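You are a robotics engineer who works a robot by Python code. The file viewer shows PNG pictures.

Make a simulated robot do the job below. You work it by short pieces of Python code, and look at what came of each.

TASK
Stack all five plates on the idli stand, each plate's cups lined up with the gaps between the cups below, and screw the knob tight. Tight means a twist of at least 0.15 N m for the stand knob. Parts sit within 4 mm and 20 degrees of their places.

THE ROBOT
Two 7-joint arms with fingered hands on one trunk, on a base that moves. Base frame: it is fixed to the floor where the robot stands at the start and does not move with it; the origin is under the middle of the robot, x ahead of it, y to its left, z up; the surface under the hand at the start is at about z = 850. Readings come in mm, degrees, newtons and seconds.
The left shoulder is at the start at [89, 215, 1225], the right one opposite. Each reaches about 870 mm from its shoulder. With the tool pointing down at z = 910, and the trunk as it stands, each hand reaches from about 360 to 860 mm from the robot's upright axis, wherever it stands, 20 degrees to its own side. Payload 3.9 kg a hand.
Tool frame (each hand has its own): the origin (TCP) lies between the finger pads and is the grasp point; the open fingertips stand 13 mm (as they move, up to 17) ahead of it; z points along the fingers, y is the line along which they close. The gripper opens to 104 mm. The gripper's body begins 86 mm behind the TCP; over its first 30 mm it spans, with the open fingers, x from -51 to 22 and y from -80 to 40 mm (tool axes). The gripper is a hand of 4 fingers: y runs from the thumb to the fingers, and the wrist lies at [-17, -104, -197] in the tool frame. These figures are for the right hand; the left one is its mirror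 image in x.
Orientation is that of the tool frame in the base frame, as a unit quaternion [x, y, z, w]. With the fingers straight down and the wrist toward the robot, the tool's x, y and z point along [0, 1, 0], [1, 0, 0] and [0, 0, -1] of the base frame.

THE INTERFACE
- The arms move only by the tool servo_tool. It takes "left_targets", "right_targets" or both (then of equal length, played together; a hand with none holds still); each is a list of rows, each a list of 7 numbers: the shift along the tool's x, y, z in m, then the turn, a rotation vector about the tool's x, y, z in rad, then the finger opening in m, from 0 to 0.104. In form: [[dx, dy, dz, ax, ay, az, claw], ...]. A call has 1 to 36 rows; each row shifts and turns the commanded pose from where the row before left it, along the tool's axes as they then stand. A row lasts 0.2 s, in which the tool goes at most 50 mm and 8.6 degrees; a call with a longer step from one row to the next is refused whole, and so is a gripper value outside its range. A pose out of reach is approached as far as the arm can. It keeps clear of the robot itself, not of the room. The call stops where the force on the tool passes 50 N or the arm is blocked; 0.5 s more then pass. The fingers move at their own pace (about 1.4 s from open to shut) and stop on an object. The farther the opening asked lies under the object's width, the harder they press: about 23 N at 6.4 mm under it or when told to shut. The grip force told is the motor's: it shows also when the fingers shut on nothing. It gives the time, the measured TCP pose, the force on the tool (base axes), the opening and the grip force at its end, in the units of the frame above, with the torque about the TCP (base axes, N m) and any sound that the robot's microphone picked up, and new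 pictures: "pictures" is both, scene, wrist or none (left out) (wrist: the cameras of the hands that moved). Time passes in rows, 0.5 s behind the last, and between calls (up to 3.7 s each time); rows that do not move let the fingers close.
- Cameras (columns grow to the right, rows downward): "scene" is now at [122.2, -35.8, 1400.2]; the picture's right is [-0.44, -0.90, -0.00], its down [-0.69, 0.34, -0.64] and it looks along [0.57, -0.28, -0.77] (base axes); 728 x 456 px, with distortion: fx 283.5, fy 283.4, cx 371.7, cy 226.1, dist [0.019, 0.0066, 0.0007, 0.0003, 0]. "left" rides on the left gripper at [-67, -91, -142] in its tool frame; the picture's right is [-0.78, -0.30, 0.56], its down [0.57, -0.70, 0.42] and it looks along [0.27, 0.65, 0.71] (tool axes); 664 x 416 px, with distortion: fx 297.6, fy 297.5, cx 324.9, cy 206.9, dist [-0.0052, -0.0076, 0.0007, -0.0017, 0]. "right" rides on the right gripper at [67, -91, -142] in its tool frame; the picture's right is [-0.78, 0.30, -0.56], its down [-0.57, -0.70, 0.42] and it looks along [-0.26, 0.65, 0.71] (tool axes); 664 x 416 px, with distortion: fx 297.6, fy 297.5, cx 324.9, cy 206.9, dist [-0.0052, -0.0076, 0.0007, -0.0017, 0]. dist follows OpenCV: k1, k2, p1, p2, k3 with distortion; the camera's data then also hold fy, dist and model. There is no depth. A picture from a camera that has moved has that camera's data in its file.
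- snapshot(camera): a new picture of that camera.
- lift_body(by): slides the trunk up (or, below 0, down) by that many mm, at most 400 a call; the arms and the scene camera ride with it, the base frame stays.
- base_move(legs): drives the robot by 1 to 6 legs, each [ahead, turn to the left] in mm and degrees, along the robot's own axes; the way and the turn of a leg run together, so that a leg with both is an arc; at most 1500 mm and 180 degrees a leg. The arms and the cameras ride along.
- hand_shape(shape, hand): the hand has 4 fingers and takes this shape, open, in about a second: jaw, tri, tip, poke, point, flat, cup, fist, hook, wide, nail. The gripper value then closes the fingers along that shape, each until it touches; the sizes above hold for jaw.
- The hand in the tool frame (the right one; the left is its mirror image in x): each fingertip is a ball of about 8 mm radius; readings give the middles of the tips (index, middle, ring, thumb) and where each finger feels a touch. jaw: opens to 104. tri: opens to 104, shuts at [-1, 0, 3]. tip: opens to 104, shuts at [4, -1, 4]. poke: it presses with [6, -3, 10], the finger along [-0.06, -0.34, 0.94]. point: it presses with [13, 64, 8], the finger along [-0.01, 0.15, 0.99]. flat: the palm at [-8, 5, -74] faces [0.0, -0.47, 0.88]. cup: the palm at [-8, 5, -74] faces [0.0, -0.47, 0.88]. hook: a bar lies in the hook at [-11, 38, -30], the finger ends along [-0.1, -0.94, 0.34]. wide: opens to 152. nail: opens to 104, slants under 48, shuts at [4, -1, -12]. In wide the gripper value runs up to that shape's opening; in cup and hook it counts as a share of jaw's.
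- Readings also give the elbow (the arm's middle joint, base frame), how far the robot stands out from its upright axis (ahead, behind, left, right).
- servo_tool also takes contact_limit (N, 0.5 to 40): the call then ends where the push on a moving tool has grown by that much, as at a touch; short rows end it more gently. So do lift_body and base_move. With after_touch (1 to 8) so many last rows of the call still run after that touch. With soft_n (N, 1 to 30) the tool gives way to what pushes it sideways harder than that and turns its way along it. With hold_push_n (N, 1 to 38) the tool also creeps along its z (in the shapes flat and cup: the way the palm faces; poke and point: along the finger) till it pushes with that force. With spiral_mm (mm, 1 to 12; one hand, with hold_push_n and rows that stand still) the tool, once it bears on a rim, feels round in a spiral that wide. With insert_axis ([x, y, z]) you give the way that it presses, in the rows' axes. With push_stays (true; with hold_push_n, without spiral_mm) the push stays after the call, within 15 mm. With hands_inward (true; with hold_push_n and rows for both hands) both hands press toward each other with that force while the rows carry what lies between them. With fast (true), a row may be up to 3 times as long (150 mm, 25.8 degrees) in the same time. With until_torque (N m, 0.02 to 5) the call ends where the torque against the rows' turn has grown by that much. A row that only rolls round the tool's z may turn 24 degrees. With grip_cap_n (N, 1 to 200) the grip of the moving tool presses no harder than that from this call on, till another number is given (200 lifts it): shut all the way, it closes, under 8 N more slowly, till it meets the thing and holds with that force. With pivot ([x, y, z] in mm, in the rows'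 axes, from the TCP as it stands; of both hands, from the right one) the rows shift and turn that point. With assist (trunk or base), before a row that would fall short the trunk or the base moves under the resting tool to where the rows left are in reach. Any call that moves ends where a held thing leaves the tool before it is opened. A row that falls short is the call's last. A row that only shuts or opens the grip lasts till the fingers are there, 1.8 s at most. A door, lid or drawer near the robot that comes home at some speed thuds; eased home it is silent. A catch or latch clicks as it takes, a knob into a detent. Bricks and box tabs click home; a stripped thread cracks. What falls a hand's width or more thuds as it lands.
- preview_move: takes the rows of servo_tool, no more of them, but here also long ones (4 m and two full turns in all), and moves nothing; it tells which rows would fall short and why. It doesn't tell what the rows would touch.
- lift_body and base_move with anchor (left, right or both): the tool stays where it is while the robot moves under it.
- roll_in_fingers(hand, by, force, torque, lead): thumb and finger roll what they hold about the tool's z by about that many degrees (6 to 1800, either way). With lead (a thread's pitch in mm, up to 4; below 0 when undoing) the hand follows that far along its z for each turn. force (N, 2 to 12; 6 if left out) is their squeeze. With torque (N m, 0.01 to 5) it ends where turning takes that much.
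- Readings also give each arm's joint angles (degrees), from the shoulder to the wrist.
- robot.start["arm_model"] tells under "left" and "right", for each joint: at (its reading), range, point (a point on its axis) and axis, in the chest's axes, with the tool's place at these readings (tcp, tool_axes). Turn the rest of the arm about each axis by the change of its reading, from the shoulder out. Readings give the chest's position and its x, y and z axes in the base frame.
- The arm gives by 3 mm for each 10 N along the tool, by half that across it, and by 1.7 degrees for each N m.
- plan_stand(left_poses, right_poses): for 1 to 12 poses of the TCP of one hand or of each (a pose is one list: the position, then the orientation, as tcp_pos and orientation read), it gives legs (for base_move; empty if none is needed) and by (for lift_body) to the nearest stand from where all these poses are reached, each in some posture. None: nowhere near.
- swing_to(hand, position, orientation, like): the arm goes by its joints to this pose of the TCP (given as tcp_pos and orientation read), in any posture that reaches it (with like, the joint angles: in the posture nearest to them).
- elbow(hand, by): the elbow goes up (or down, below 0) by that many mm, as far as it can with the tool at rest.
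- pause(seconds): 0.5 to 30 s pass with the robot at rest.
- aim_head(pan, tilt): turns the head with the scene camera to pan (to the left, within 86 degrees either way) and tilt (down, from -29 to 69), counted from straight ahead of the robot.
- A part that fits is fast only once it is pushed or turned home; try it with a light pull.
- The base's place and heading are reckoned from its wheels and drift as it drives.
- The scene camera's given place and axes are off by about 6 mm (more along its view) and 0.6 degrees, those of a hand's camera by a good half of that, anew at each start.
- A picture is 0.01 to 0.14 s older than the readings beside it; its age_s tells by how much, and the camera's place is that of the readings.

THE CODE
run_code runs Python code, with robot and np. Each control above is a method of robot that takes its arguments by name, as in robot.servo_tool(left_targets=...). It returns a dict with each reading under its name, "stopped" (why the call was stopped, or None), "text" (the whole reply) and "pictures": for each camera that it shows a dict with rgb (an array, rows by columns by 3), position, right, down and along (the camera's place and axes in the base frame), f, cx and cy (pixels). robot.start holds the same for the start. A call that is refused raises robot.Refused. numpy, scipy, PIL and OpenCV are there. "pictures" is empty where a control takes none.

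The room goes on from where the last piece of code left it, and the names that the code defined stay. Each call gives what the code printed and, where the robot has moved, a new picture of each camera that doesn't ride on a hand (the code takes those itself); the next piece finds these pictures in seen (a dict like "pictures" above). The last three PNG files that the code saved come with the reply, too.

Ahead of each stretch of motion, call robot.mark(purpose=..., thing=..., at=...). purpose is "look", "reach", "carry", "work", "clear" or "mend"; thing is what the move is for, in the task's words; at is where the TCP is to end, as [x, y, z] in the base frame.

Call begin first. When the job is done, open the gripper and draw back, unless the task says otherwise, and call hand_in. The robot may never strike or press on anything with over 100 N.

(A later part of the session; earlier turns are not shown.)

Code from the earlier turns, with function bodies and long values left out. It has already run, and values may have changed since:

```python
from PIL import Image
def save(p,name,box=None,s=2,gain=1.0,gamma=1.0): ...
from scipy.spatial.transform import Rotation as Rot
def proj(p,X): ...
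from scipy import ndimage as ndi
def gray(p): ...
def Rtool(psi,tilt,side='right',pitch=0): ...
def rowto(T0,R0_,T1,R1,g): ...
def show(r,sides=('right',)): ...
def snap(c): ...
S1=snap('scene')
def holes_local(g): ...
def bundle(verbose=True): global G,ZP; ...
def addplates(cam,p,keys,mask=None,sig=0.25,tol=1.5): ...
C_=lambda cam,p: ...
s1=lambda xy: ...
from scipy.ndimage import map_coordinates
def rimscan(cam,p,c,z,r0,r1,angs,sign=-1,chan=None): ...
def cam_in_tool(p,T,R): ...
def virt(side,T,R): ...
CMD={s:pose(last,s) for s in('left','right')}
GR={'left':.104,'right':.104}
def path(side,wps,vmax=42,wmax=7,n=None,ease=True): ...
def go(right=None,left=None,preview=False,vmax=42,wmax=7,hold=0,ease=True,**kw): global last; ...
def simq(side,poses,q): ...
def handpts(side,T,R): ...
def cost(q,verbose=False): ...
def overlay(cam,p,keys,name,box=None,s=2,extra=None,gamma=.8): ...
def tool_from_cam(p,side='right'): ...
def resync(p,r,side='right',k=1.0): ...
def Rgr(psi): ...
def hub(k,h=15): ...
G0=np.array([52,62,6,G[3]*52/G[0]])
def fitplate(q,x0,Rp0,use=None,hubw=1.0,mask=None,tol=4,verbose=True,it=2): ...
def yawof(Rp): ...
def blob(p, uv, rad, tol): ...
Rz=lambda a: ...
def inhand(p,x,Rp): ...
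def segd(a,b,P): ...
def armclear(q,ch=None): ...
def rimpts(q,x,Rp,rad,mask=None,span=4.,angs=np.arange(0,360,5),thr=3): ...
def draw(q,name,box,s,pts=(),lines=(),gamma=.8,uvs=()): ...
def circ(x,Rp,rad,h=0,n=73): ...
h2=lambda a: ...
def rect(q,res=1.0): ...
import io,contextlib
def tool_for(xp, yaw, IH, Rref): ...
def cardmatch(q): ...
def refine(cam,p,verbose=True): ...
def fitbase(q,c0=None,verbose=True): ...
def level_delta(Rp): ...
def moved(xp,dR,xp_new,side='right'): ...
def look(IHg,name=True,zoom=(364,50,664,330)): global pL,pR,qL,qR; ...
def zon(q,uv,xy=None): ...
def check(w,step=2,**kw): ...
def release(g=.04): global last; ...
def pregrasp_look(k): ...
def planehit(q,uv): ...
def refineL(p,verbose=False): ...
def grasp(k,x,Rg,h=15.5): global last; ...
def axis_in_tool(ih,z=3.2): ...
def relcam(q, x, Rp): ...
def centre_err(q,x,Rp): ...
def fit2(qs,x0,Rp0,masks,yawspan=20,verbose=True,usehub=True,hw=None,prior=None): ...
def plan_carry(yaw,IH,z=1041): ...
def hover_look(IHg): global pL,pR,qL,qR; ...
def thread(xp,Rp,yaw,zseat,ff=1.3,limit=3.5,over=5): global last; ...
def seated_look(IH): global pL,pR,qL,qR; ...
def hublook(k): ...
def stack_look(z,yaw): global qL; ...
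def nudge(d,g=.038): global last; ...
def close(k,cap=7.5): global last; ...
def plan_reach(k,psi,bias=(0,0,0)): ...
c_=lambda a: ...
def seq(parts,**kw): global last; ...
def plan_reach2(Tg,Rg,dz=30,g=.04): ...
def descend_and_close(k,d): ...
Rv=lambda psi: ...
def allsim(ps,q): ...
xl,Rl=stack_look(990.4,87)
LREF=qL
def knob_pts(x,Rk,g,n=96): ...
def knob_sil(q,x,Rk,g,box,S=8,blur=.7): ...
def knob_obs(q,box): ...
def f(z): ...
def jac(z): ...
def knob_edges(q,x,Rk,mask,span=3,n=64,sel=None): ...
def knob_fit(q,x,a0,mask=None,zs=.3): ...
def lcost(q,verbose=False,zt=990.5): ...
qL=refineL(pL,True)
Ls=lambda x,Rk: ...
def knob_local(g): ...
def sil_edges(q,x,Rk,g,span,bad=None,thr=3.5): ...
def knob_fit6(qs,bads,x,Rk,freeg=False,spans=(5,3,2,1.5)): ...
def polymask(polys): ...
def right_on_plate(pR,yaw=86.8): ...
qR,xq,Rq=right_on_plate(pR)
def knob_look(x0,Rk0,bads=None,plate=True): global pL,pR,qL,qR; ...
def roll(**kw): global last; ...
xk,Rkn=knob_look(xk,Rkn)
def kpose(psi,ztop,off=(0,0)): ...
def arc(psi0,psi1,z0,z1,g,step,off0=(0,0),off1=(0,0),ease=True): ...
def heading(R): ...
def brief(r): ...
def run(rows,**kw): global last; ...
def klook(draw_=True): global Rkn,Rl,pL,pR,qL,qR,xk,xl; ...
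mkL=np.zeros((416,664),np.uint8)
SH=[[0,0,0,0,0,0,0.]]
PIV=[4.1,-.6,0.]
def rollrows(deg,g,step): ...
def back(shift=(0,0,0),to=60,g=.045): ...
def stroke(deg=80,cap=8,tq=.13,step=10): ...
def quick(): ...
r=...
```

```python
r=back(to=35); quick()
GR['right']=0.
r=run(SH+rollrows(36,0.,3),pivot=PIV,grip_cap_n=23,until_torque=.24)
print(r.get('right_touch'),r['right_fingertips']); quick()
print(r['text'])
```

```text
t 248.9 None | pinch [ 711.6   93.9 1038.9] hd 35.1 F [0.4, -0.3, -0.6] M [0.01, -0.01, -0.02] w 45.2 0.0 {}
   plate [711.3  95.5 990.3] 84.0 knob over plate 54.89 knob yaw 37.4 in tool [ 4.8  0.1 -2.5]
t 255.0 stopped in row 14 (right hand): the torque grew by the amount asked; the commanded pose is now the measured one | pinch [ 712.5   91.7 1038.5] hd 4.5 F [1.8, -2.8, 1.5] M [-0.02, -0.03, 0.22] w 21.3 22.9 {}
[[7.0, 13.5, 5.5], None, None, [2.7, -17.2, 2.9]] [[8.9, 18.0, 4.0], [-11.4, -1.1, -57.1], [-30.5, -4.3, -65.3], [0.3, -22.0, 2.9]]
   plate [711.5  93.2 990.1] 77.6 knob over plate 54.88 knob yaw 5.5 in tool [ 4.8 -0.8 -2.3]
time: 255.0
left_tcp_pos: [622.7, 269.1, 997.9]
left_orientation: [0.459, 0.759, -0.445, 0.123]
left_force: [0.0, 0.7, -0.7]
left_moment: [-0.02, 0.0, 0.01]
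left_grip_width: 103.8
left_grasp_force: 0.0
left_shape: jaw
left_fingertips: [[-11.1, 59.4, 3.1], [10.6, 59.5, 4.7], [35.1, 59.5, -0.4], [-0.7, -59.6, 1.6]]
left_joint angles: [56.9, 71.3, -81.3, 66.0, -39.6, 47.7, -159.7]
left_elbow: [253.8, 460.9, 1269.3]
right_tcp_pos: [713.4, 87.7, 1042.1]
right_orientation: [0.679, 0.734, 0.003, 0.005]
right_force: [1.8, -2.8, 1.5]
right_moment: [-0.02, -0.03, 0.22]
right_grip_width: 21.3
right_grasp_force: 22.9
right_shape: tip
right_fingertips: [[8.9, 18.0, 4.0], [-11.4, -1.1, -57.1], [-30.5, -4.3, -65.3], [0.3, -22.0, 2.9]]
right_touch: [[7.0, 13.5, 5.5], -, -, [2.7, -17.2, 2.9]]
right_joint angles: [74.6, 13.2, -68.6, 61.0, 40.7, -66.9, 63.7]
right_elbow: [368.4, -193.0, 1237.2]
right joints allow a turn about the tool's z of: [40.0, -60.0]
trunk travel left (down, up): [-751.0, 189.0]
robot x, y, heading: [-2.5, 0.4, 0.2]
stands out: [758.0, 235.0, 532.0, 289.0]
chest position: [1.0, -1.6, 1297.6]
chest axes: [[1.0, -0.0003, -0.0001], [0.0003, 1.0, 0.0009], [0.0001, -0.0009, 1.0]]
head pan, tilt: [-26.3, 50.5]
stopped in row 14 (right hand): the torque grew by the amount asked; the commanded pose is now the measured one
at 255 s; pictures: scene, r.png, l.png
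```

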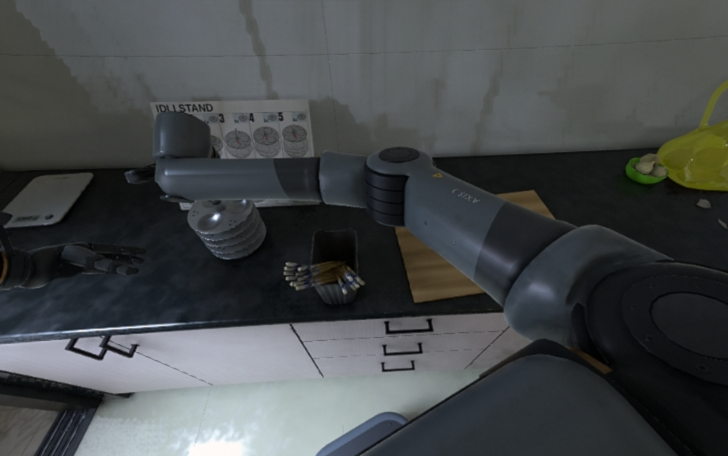

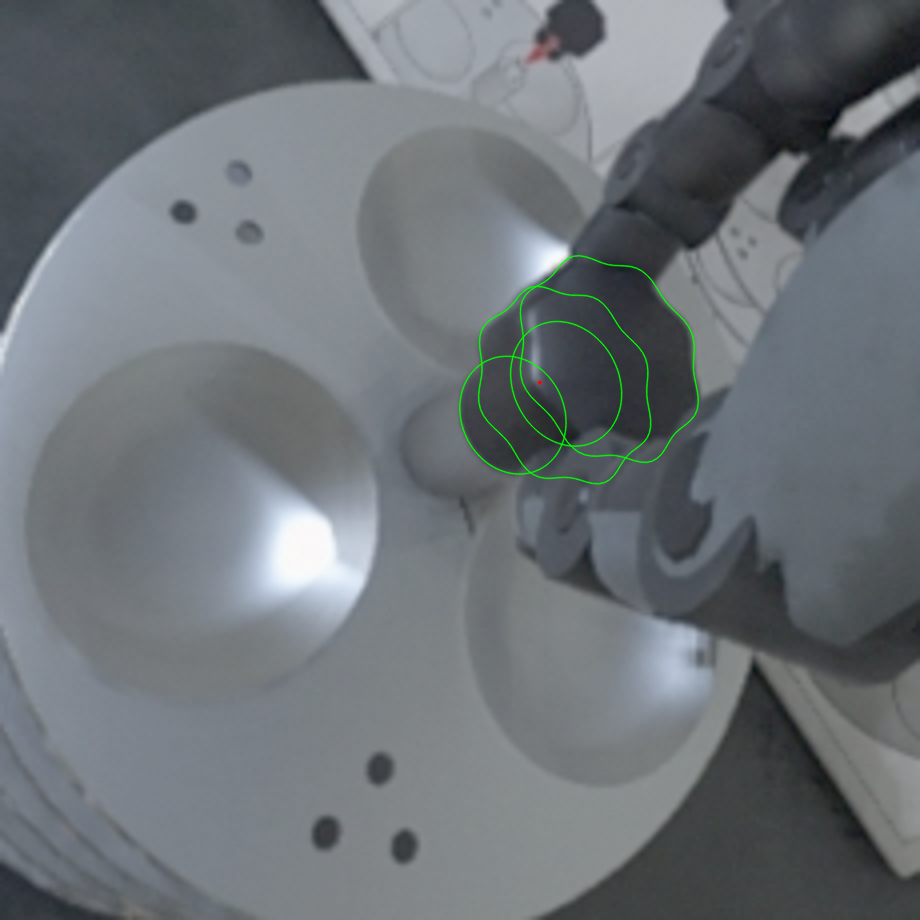

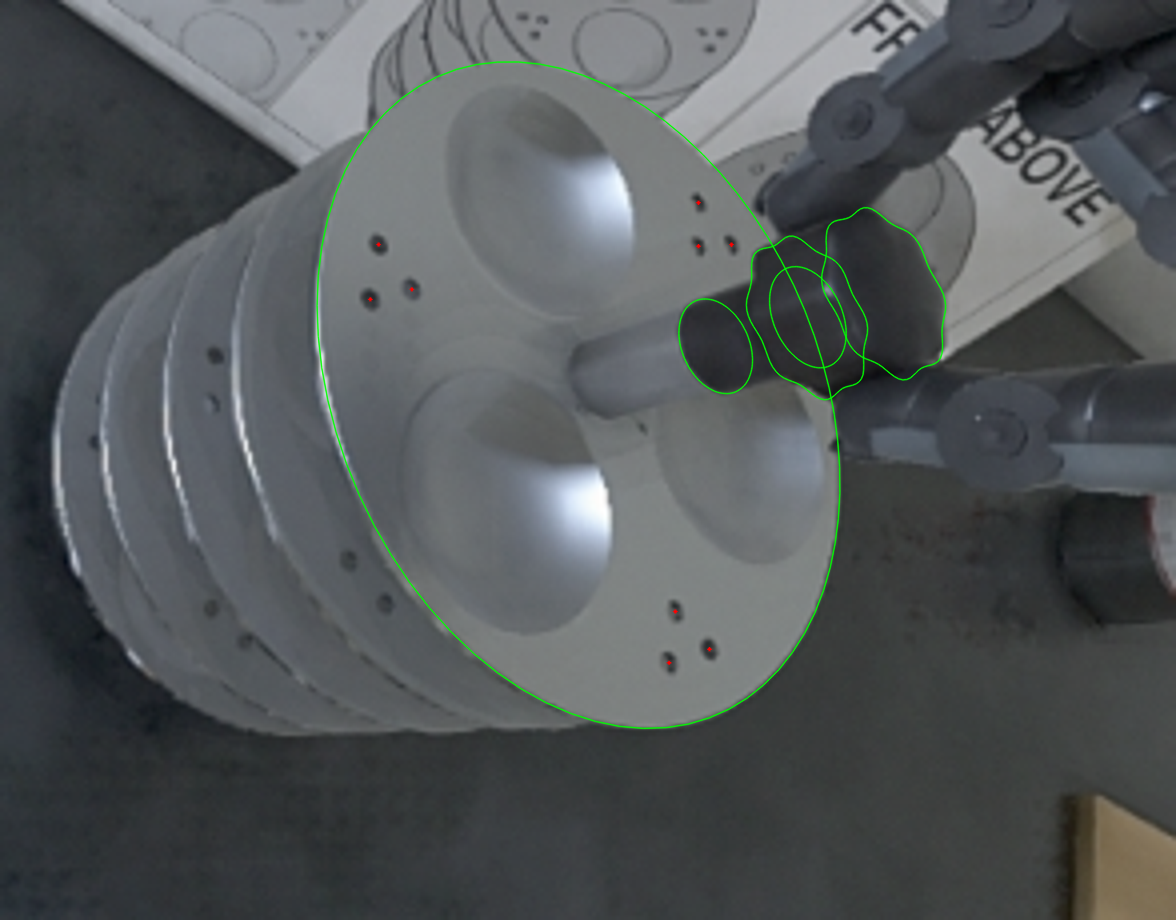

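```python
M=[]
for i in range(3):
    r=robot.pause(seconds=.5); last=r; M.append(r['right_moment']); print(r['right_moment'],r['right_force'],r.get('right_mean force'))
def plate_angles(q,c,guess):
    g=gray(q); dog=ndi.gaussian_filter(g,2.6)-ndi.gaussian_filter(g,1.2); out=[]
    for k,y0 in enumerate(guess):
        z=882.4+27*k; sc=[]; A=np.arange(y0-25,y0+25,.25)
        for a in A:
            X=holes_local(G0)[:9]@Rz(a).T+[c[0],c[1],z]
            if k<4:
                t=(z+24-X[:,2])/(q['position'][2]-X[:,2]); Y=X+t[:,None]*(q['position']-X); X=X[np.hypot(Y[:,0]-c[0],Y[:,1]-c[1])>76]
            uv=proj(q,X) if len(X) else np.zeros((0,2)); sc.append(map_coordinates(dog,[uv[:,1],uv[:,0]],order=1).sum() if len(X) else 0)
        out.append((float(A[np.argmax(sc)]),round(float(max(sc)),1)))
    return out
print('before',plate_angles(LREF,(711.2,95.6),[85,28,90,25,87]))
print('now',plate_angles(qL,xl,[80,23,84,19,78]))
```

```text
[0.03, -0.01, 0.23] [1.9, -3.0, 1.1] [0.98, -2.5, 0.86]
[0.0, 0.0, 0.23] [1.4, -2.7, 1.0] [0.85, -3.04, 0.93]
[0.0, -0.01, 0.2] [0.2, -2.7, 1.1] [1.02, -3.24, 1.34]
before [(96.75, 30.4), (15.25, 11.1), (88.25, 24.6), (24.75, 22.6), (86.75, 225.8)]
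now [(92.5, 28.2), (22.25, 17.2), (83.75, 16.1), (18.0, 19.4), (77.5, 221.6)]
at 257 s; pictures: scene
```

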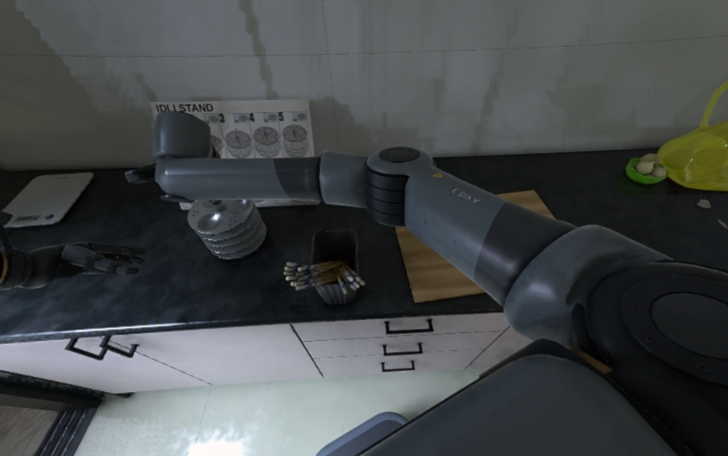

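```python
r=run(SH*2+rollrows(24,0.,3),pivot=PIV,grip_cap_n=23,until_torque=.1,hold_push_n=8)
print(r.get('right_touch'),r['right_fingertips']); quick()
print('now',plate_angles(qL,xl,[80,23,84,19,78]))
```

```text
t 258.4 stopped in row 6 (right hand): the torque grew by the amount asked; the commanded pose is now the measured one | pinch [ 713.1   92.5 1038.9] hd -2.8 F [-0.3, -1.2, 2.3] M [0.0, -0.03, 0.3] w 20.9 23.1 {}
[[7.0, 12.9, 4.8], None, None, [1.2, -17.0, 3.2]] [[8.9, 18.0, 4.0], [-11.4, -1.1, -57.1], [-30.5, -4.3, -65.3], [-1.0, -21.7, 1.6]]
   plate [711.6  93.3 990. ] 77.0 knob over plate 54.96 knob yaw 6.3 in tool [ 3.7 -1.  -2.5]
now [(92.75, 26.9), (22.5, 19.7), (84.0, 25.5), (17.5, 20.9), (77.0, 212.5)]
at 258 s; pictures: scene, r.png, l.png
```

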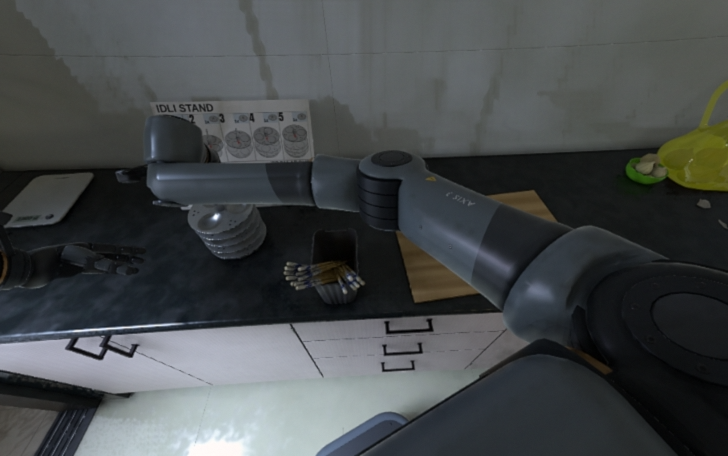

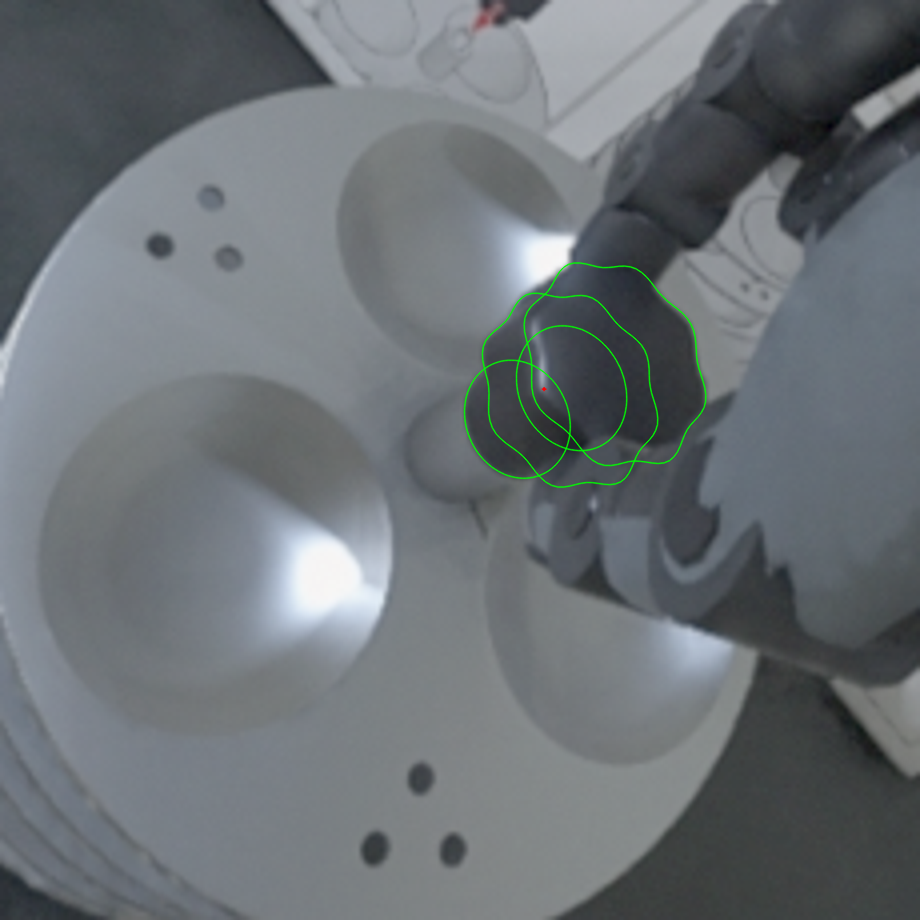

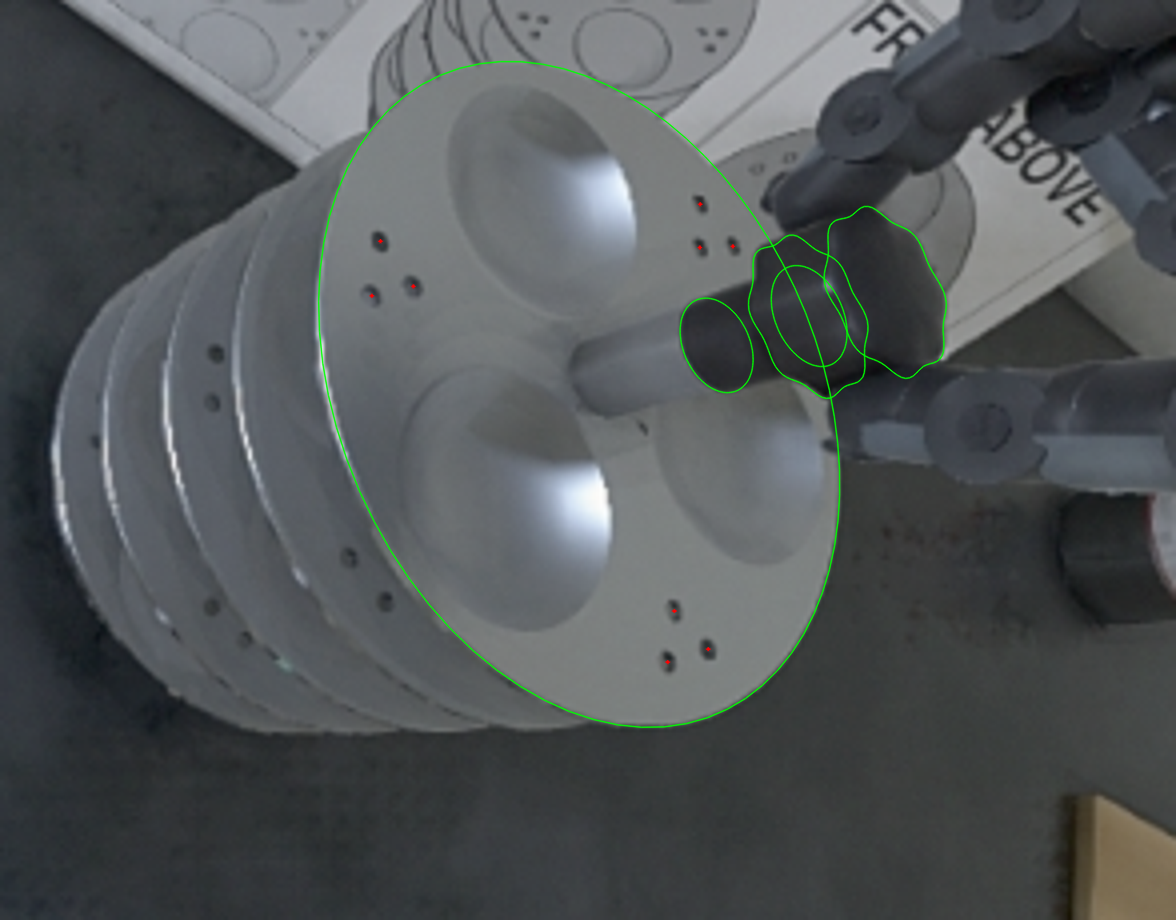

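```python
T,R=CMD['right']; GR['right']=.055
w=[(T+[-3,-3,45],R,.07),((640,-50,1125),Rtool(-3,12,'right',8),.104)]
pv=robot.preview_move(right_targets=path('right',w,42)[0]); print(pv['text'])
robot.mark(purpose='clear',thing='knob',at=[640,-50,1125])
if 'every row' in pv['text']:
    r=robot.servo_tool(right_targets=[[0,0,0,0,0,0,.055]]+path('right',w,42)[0],pictures='none'); last=r; show(r)
    pL=snap('left');pR=snap('right');pS=snap('scene'); qL=refineL(pL)
    xl,Rl=fit2([qL],xl,Rl,[mkL],yawspan=10,usehub=False); print(plate_angles(qL,xl,[80,23,84,19,78]))
    x_,R_,g_,E=knob_fit6([qL],[None],xk,Rkn,spans=(2,1.5))
    pts=np.vstack([(holes_local(G0)[:9]@Rz(a).T+[xl[0],xl[1],882.2+27*k]) for k,a in enumerate([80.5,22.5,84,17.5,77.3])])
    draw(qL,'l.png',(360,80,640,290),4.8,gamma=.55)
    save(pR,'r.png',s=2,gamma=.7)
    a=Image.fromarray(np.asarray(S1['rgb']).astype(np.uint8)).crop((140,90,728,320)); b=Image.fromarray(np.asarray(pS['rgb']).astype(np.uint8)).crop((140,90,728,320))
    Image.fromarray(np.vstack([np.array(a),np.array(b)])).resize((1176,920),Image.BICUBIC).save('a.png')
```

```text
every row is in reach
right fingertips at the last pose, as now bent (base frame): [[658.0, -42.0, 1125.0], [629.0, -71.0, 1178.0], [625.0, -91.0, 1181.0], [618.0, -49.0, 1120.0]]
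t 261.5 stopped None
  right tcp_pos [639.7, -46.8, 1126.0]
  right orientation [0.718, 0.685, 0.123, -0.021]
  right force [-0.6, -0.1, -0.2]
  right moment [0.0, 0.02, 0.01]
  right grip_width 101.6
  right grasp_force 0.1
  right fingertips [[12.0, 53.5, 4.3], [-11.6, -4.6, -45.7], [-30.3, -7.1, -53.5], [0.0, -60.2, 0.7]]
  right joint angles [55.7, 46.8, -53.9, 110.8, 33.3, -74.6, 77.6]
  right elbow [315.8, -375.9, 1213.8]
  right joints allow a turn about the tool's z of : [110.0, -220.0]
  robot x, y, heading : [-2.5, 0.4, 0.2]
  chest position : [-0.2, 0.5, 1299.0]
plate [711.57  93.23 990.05] tilt [0.01 0.  ] yaw 77.9 n [(8, 26)] med 0.08
[(92.5, 26.3), (22.5, 19.5), (83.75, 26.7), (18.25, 19.6), (78.0, 227.0)]
top [ 711.37   92.04 1044.82] bottom [ 711.55   91.44 1014.16] tilt [-0.35  1.13] yaw 6.1 n [138] med 0.12
at 261 s; pictures: scene, l.png, r.png, a.png
```

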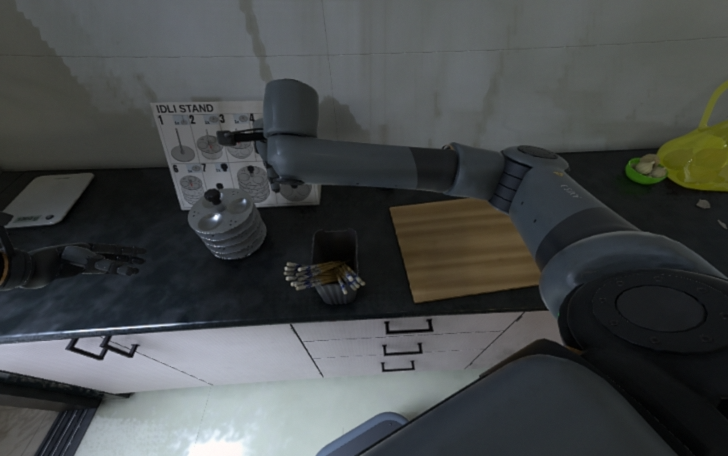

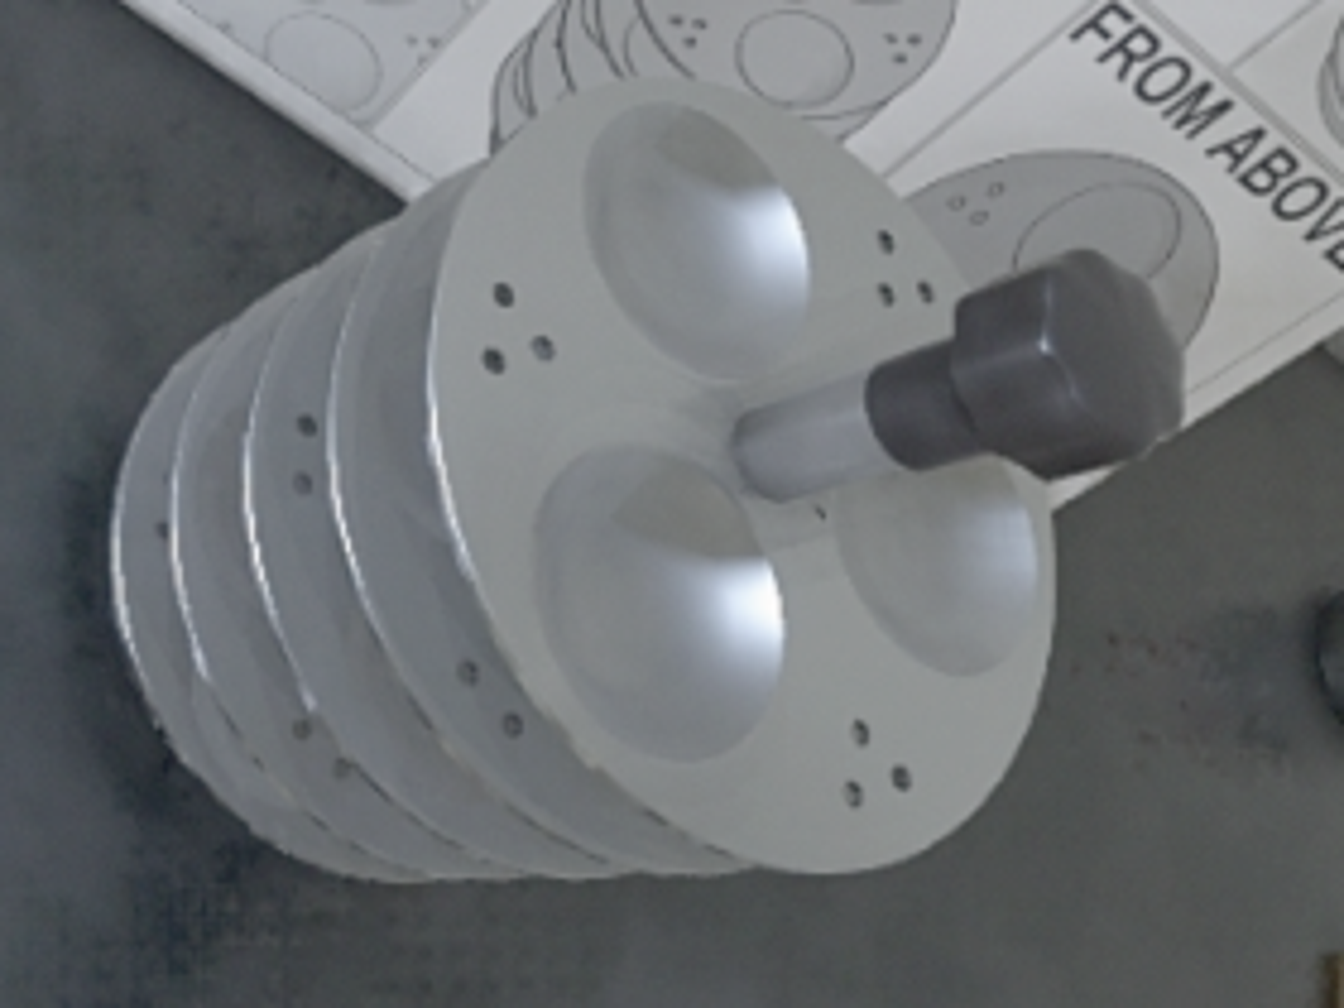

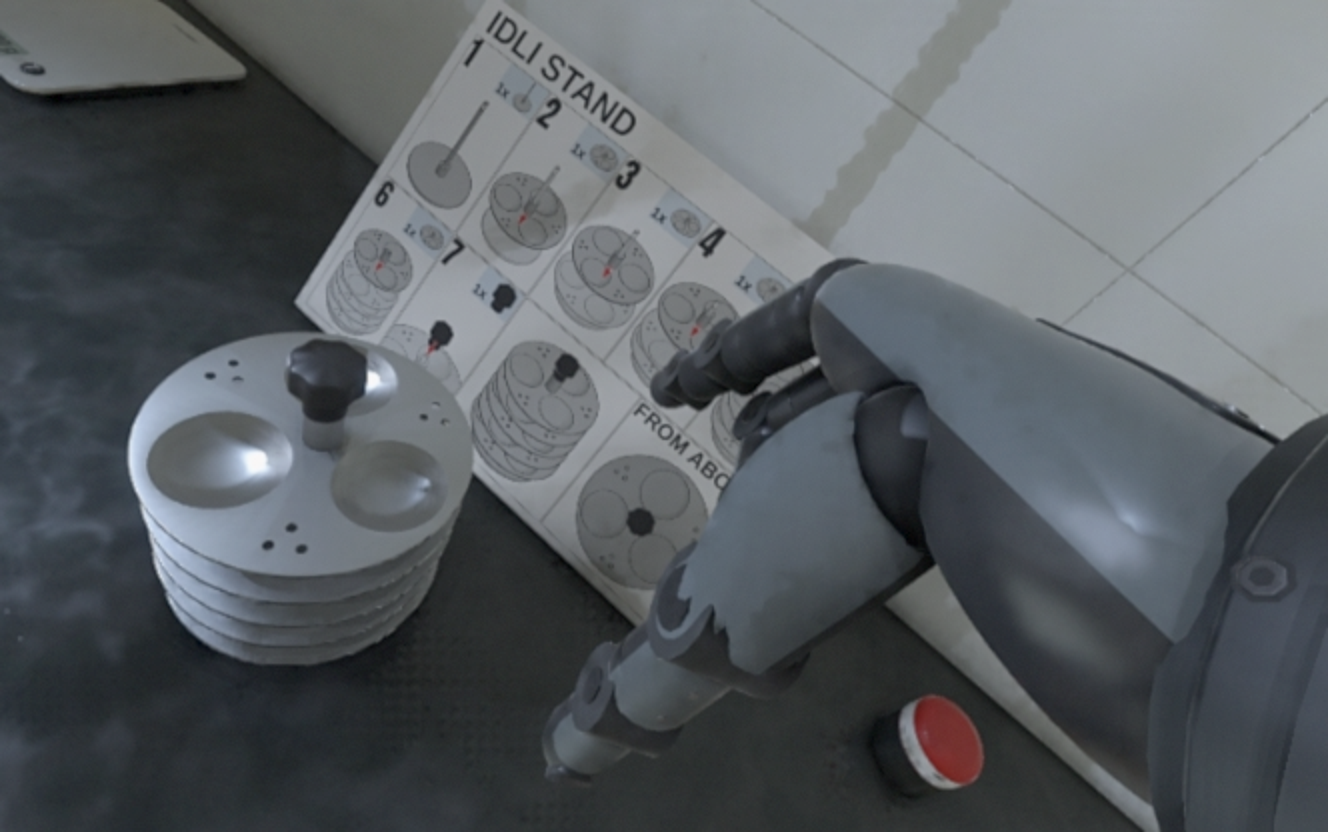

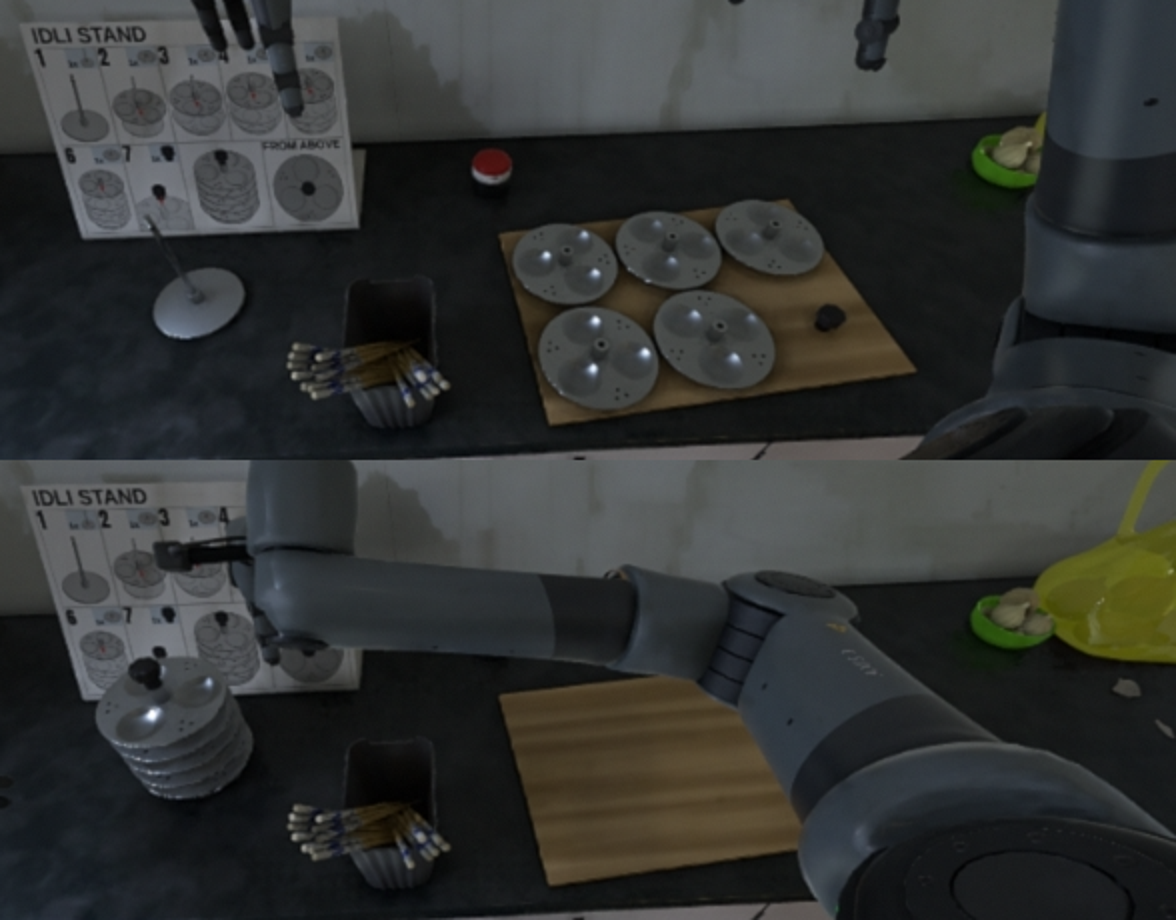

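Request:
hand_in()

```text
Handed in.
```

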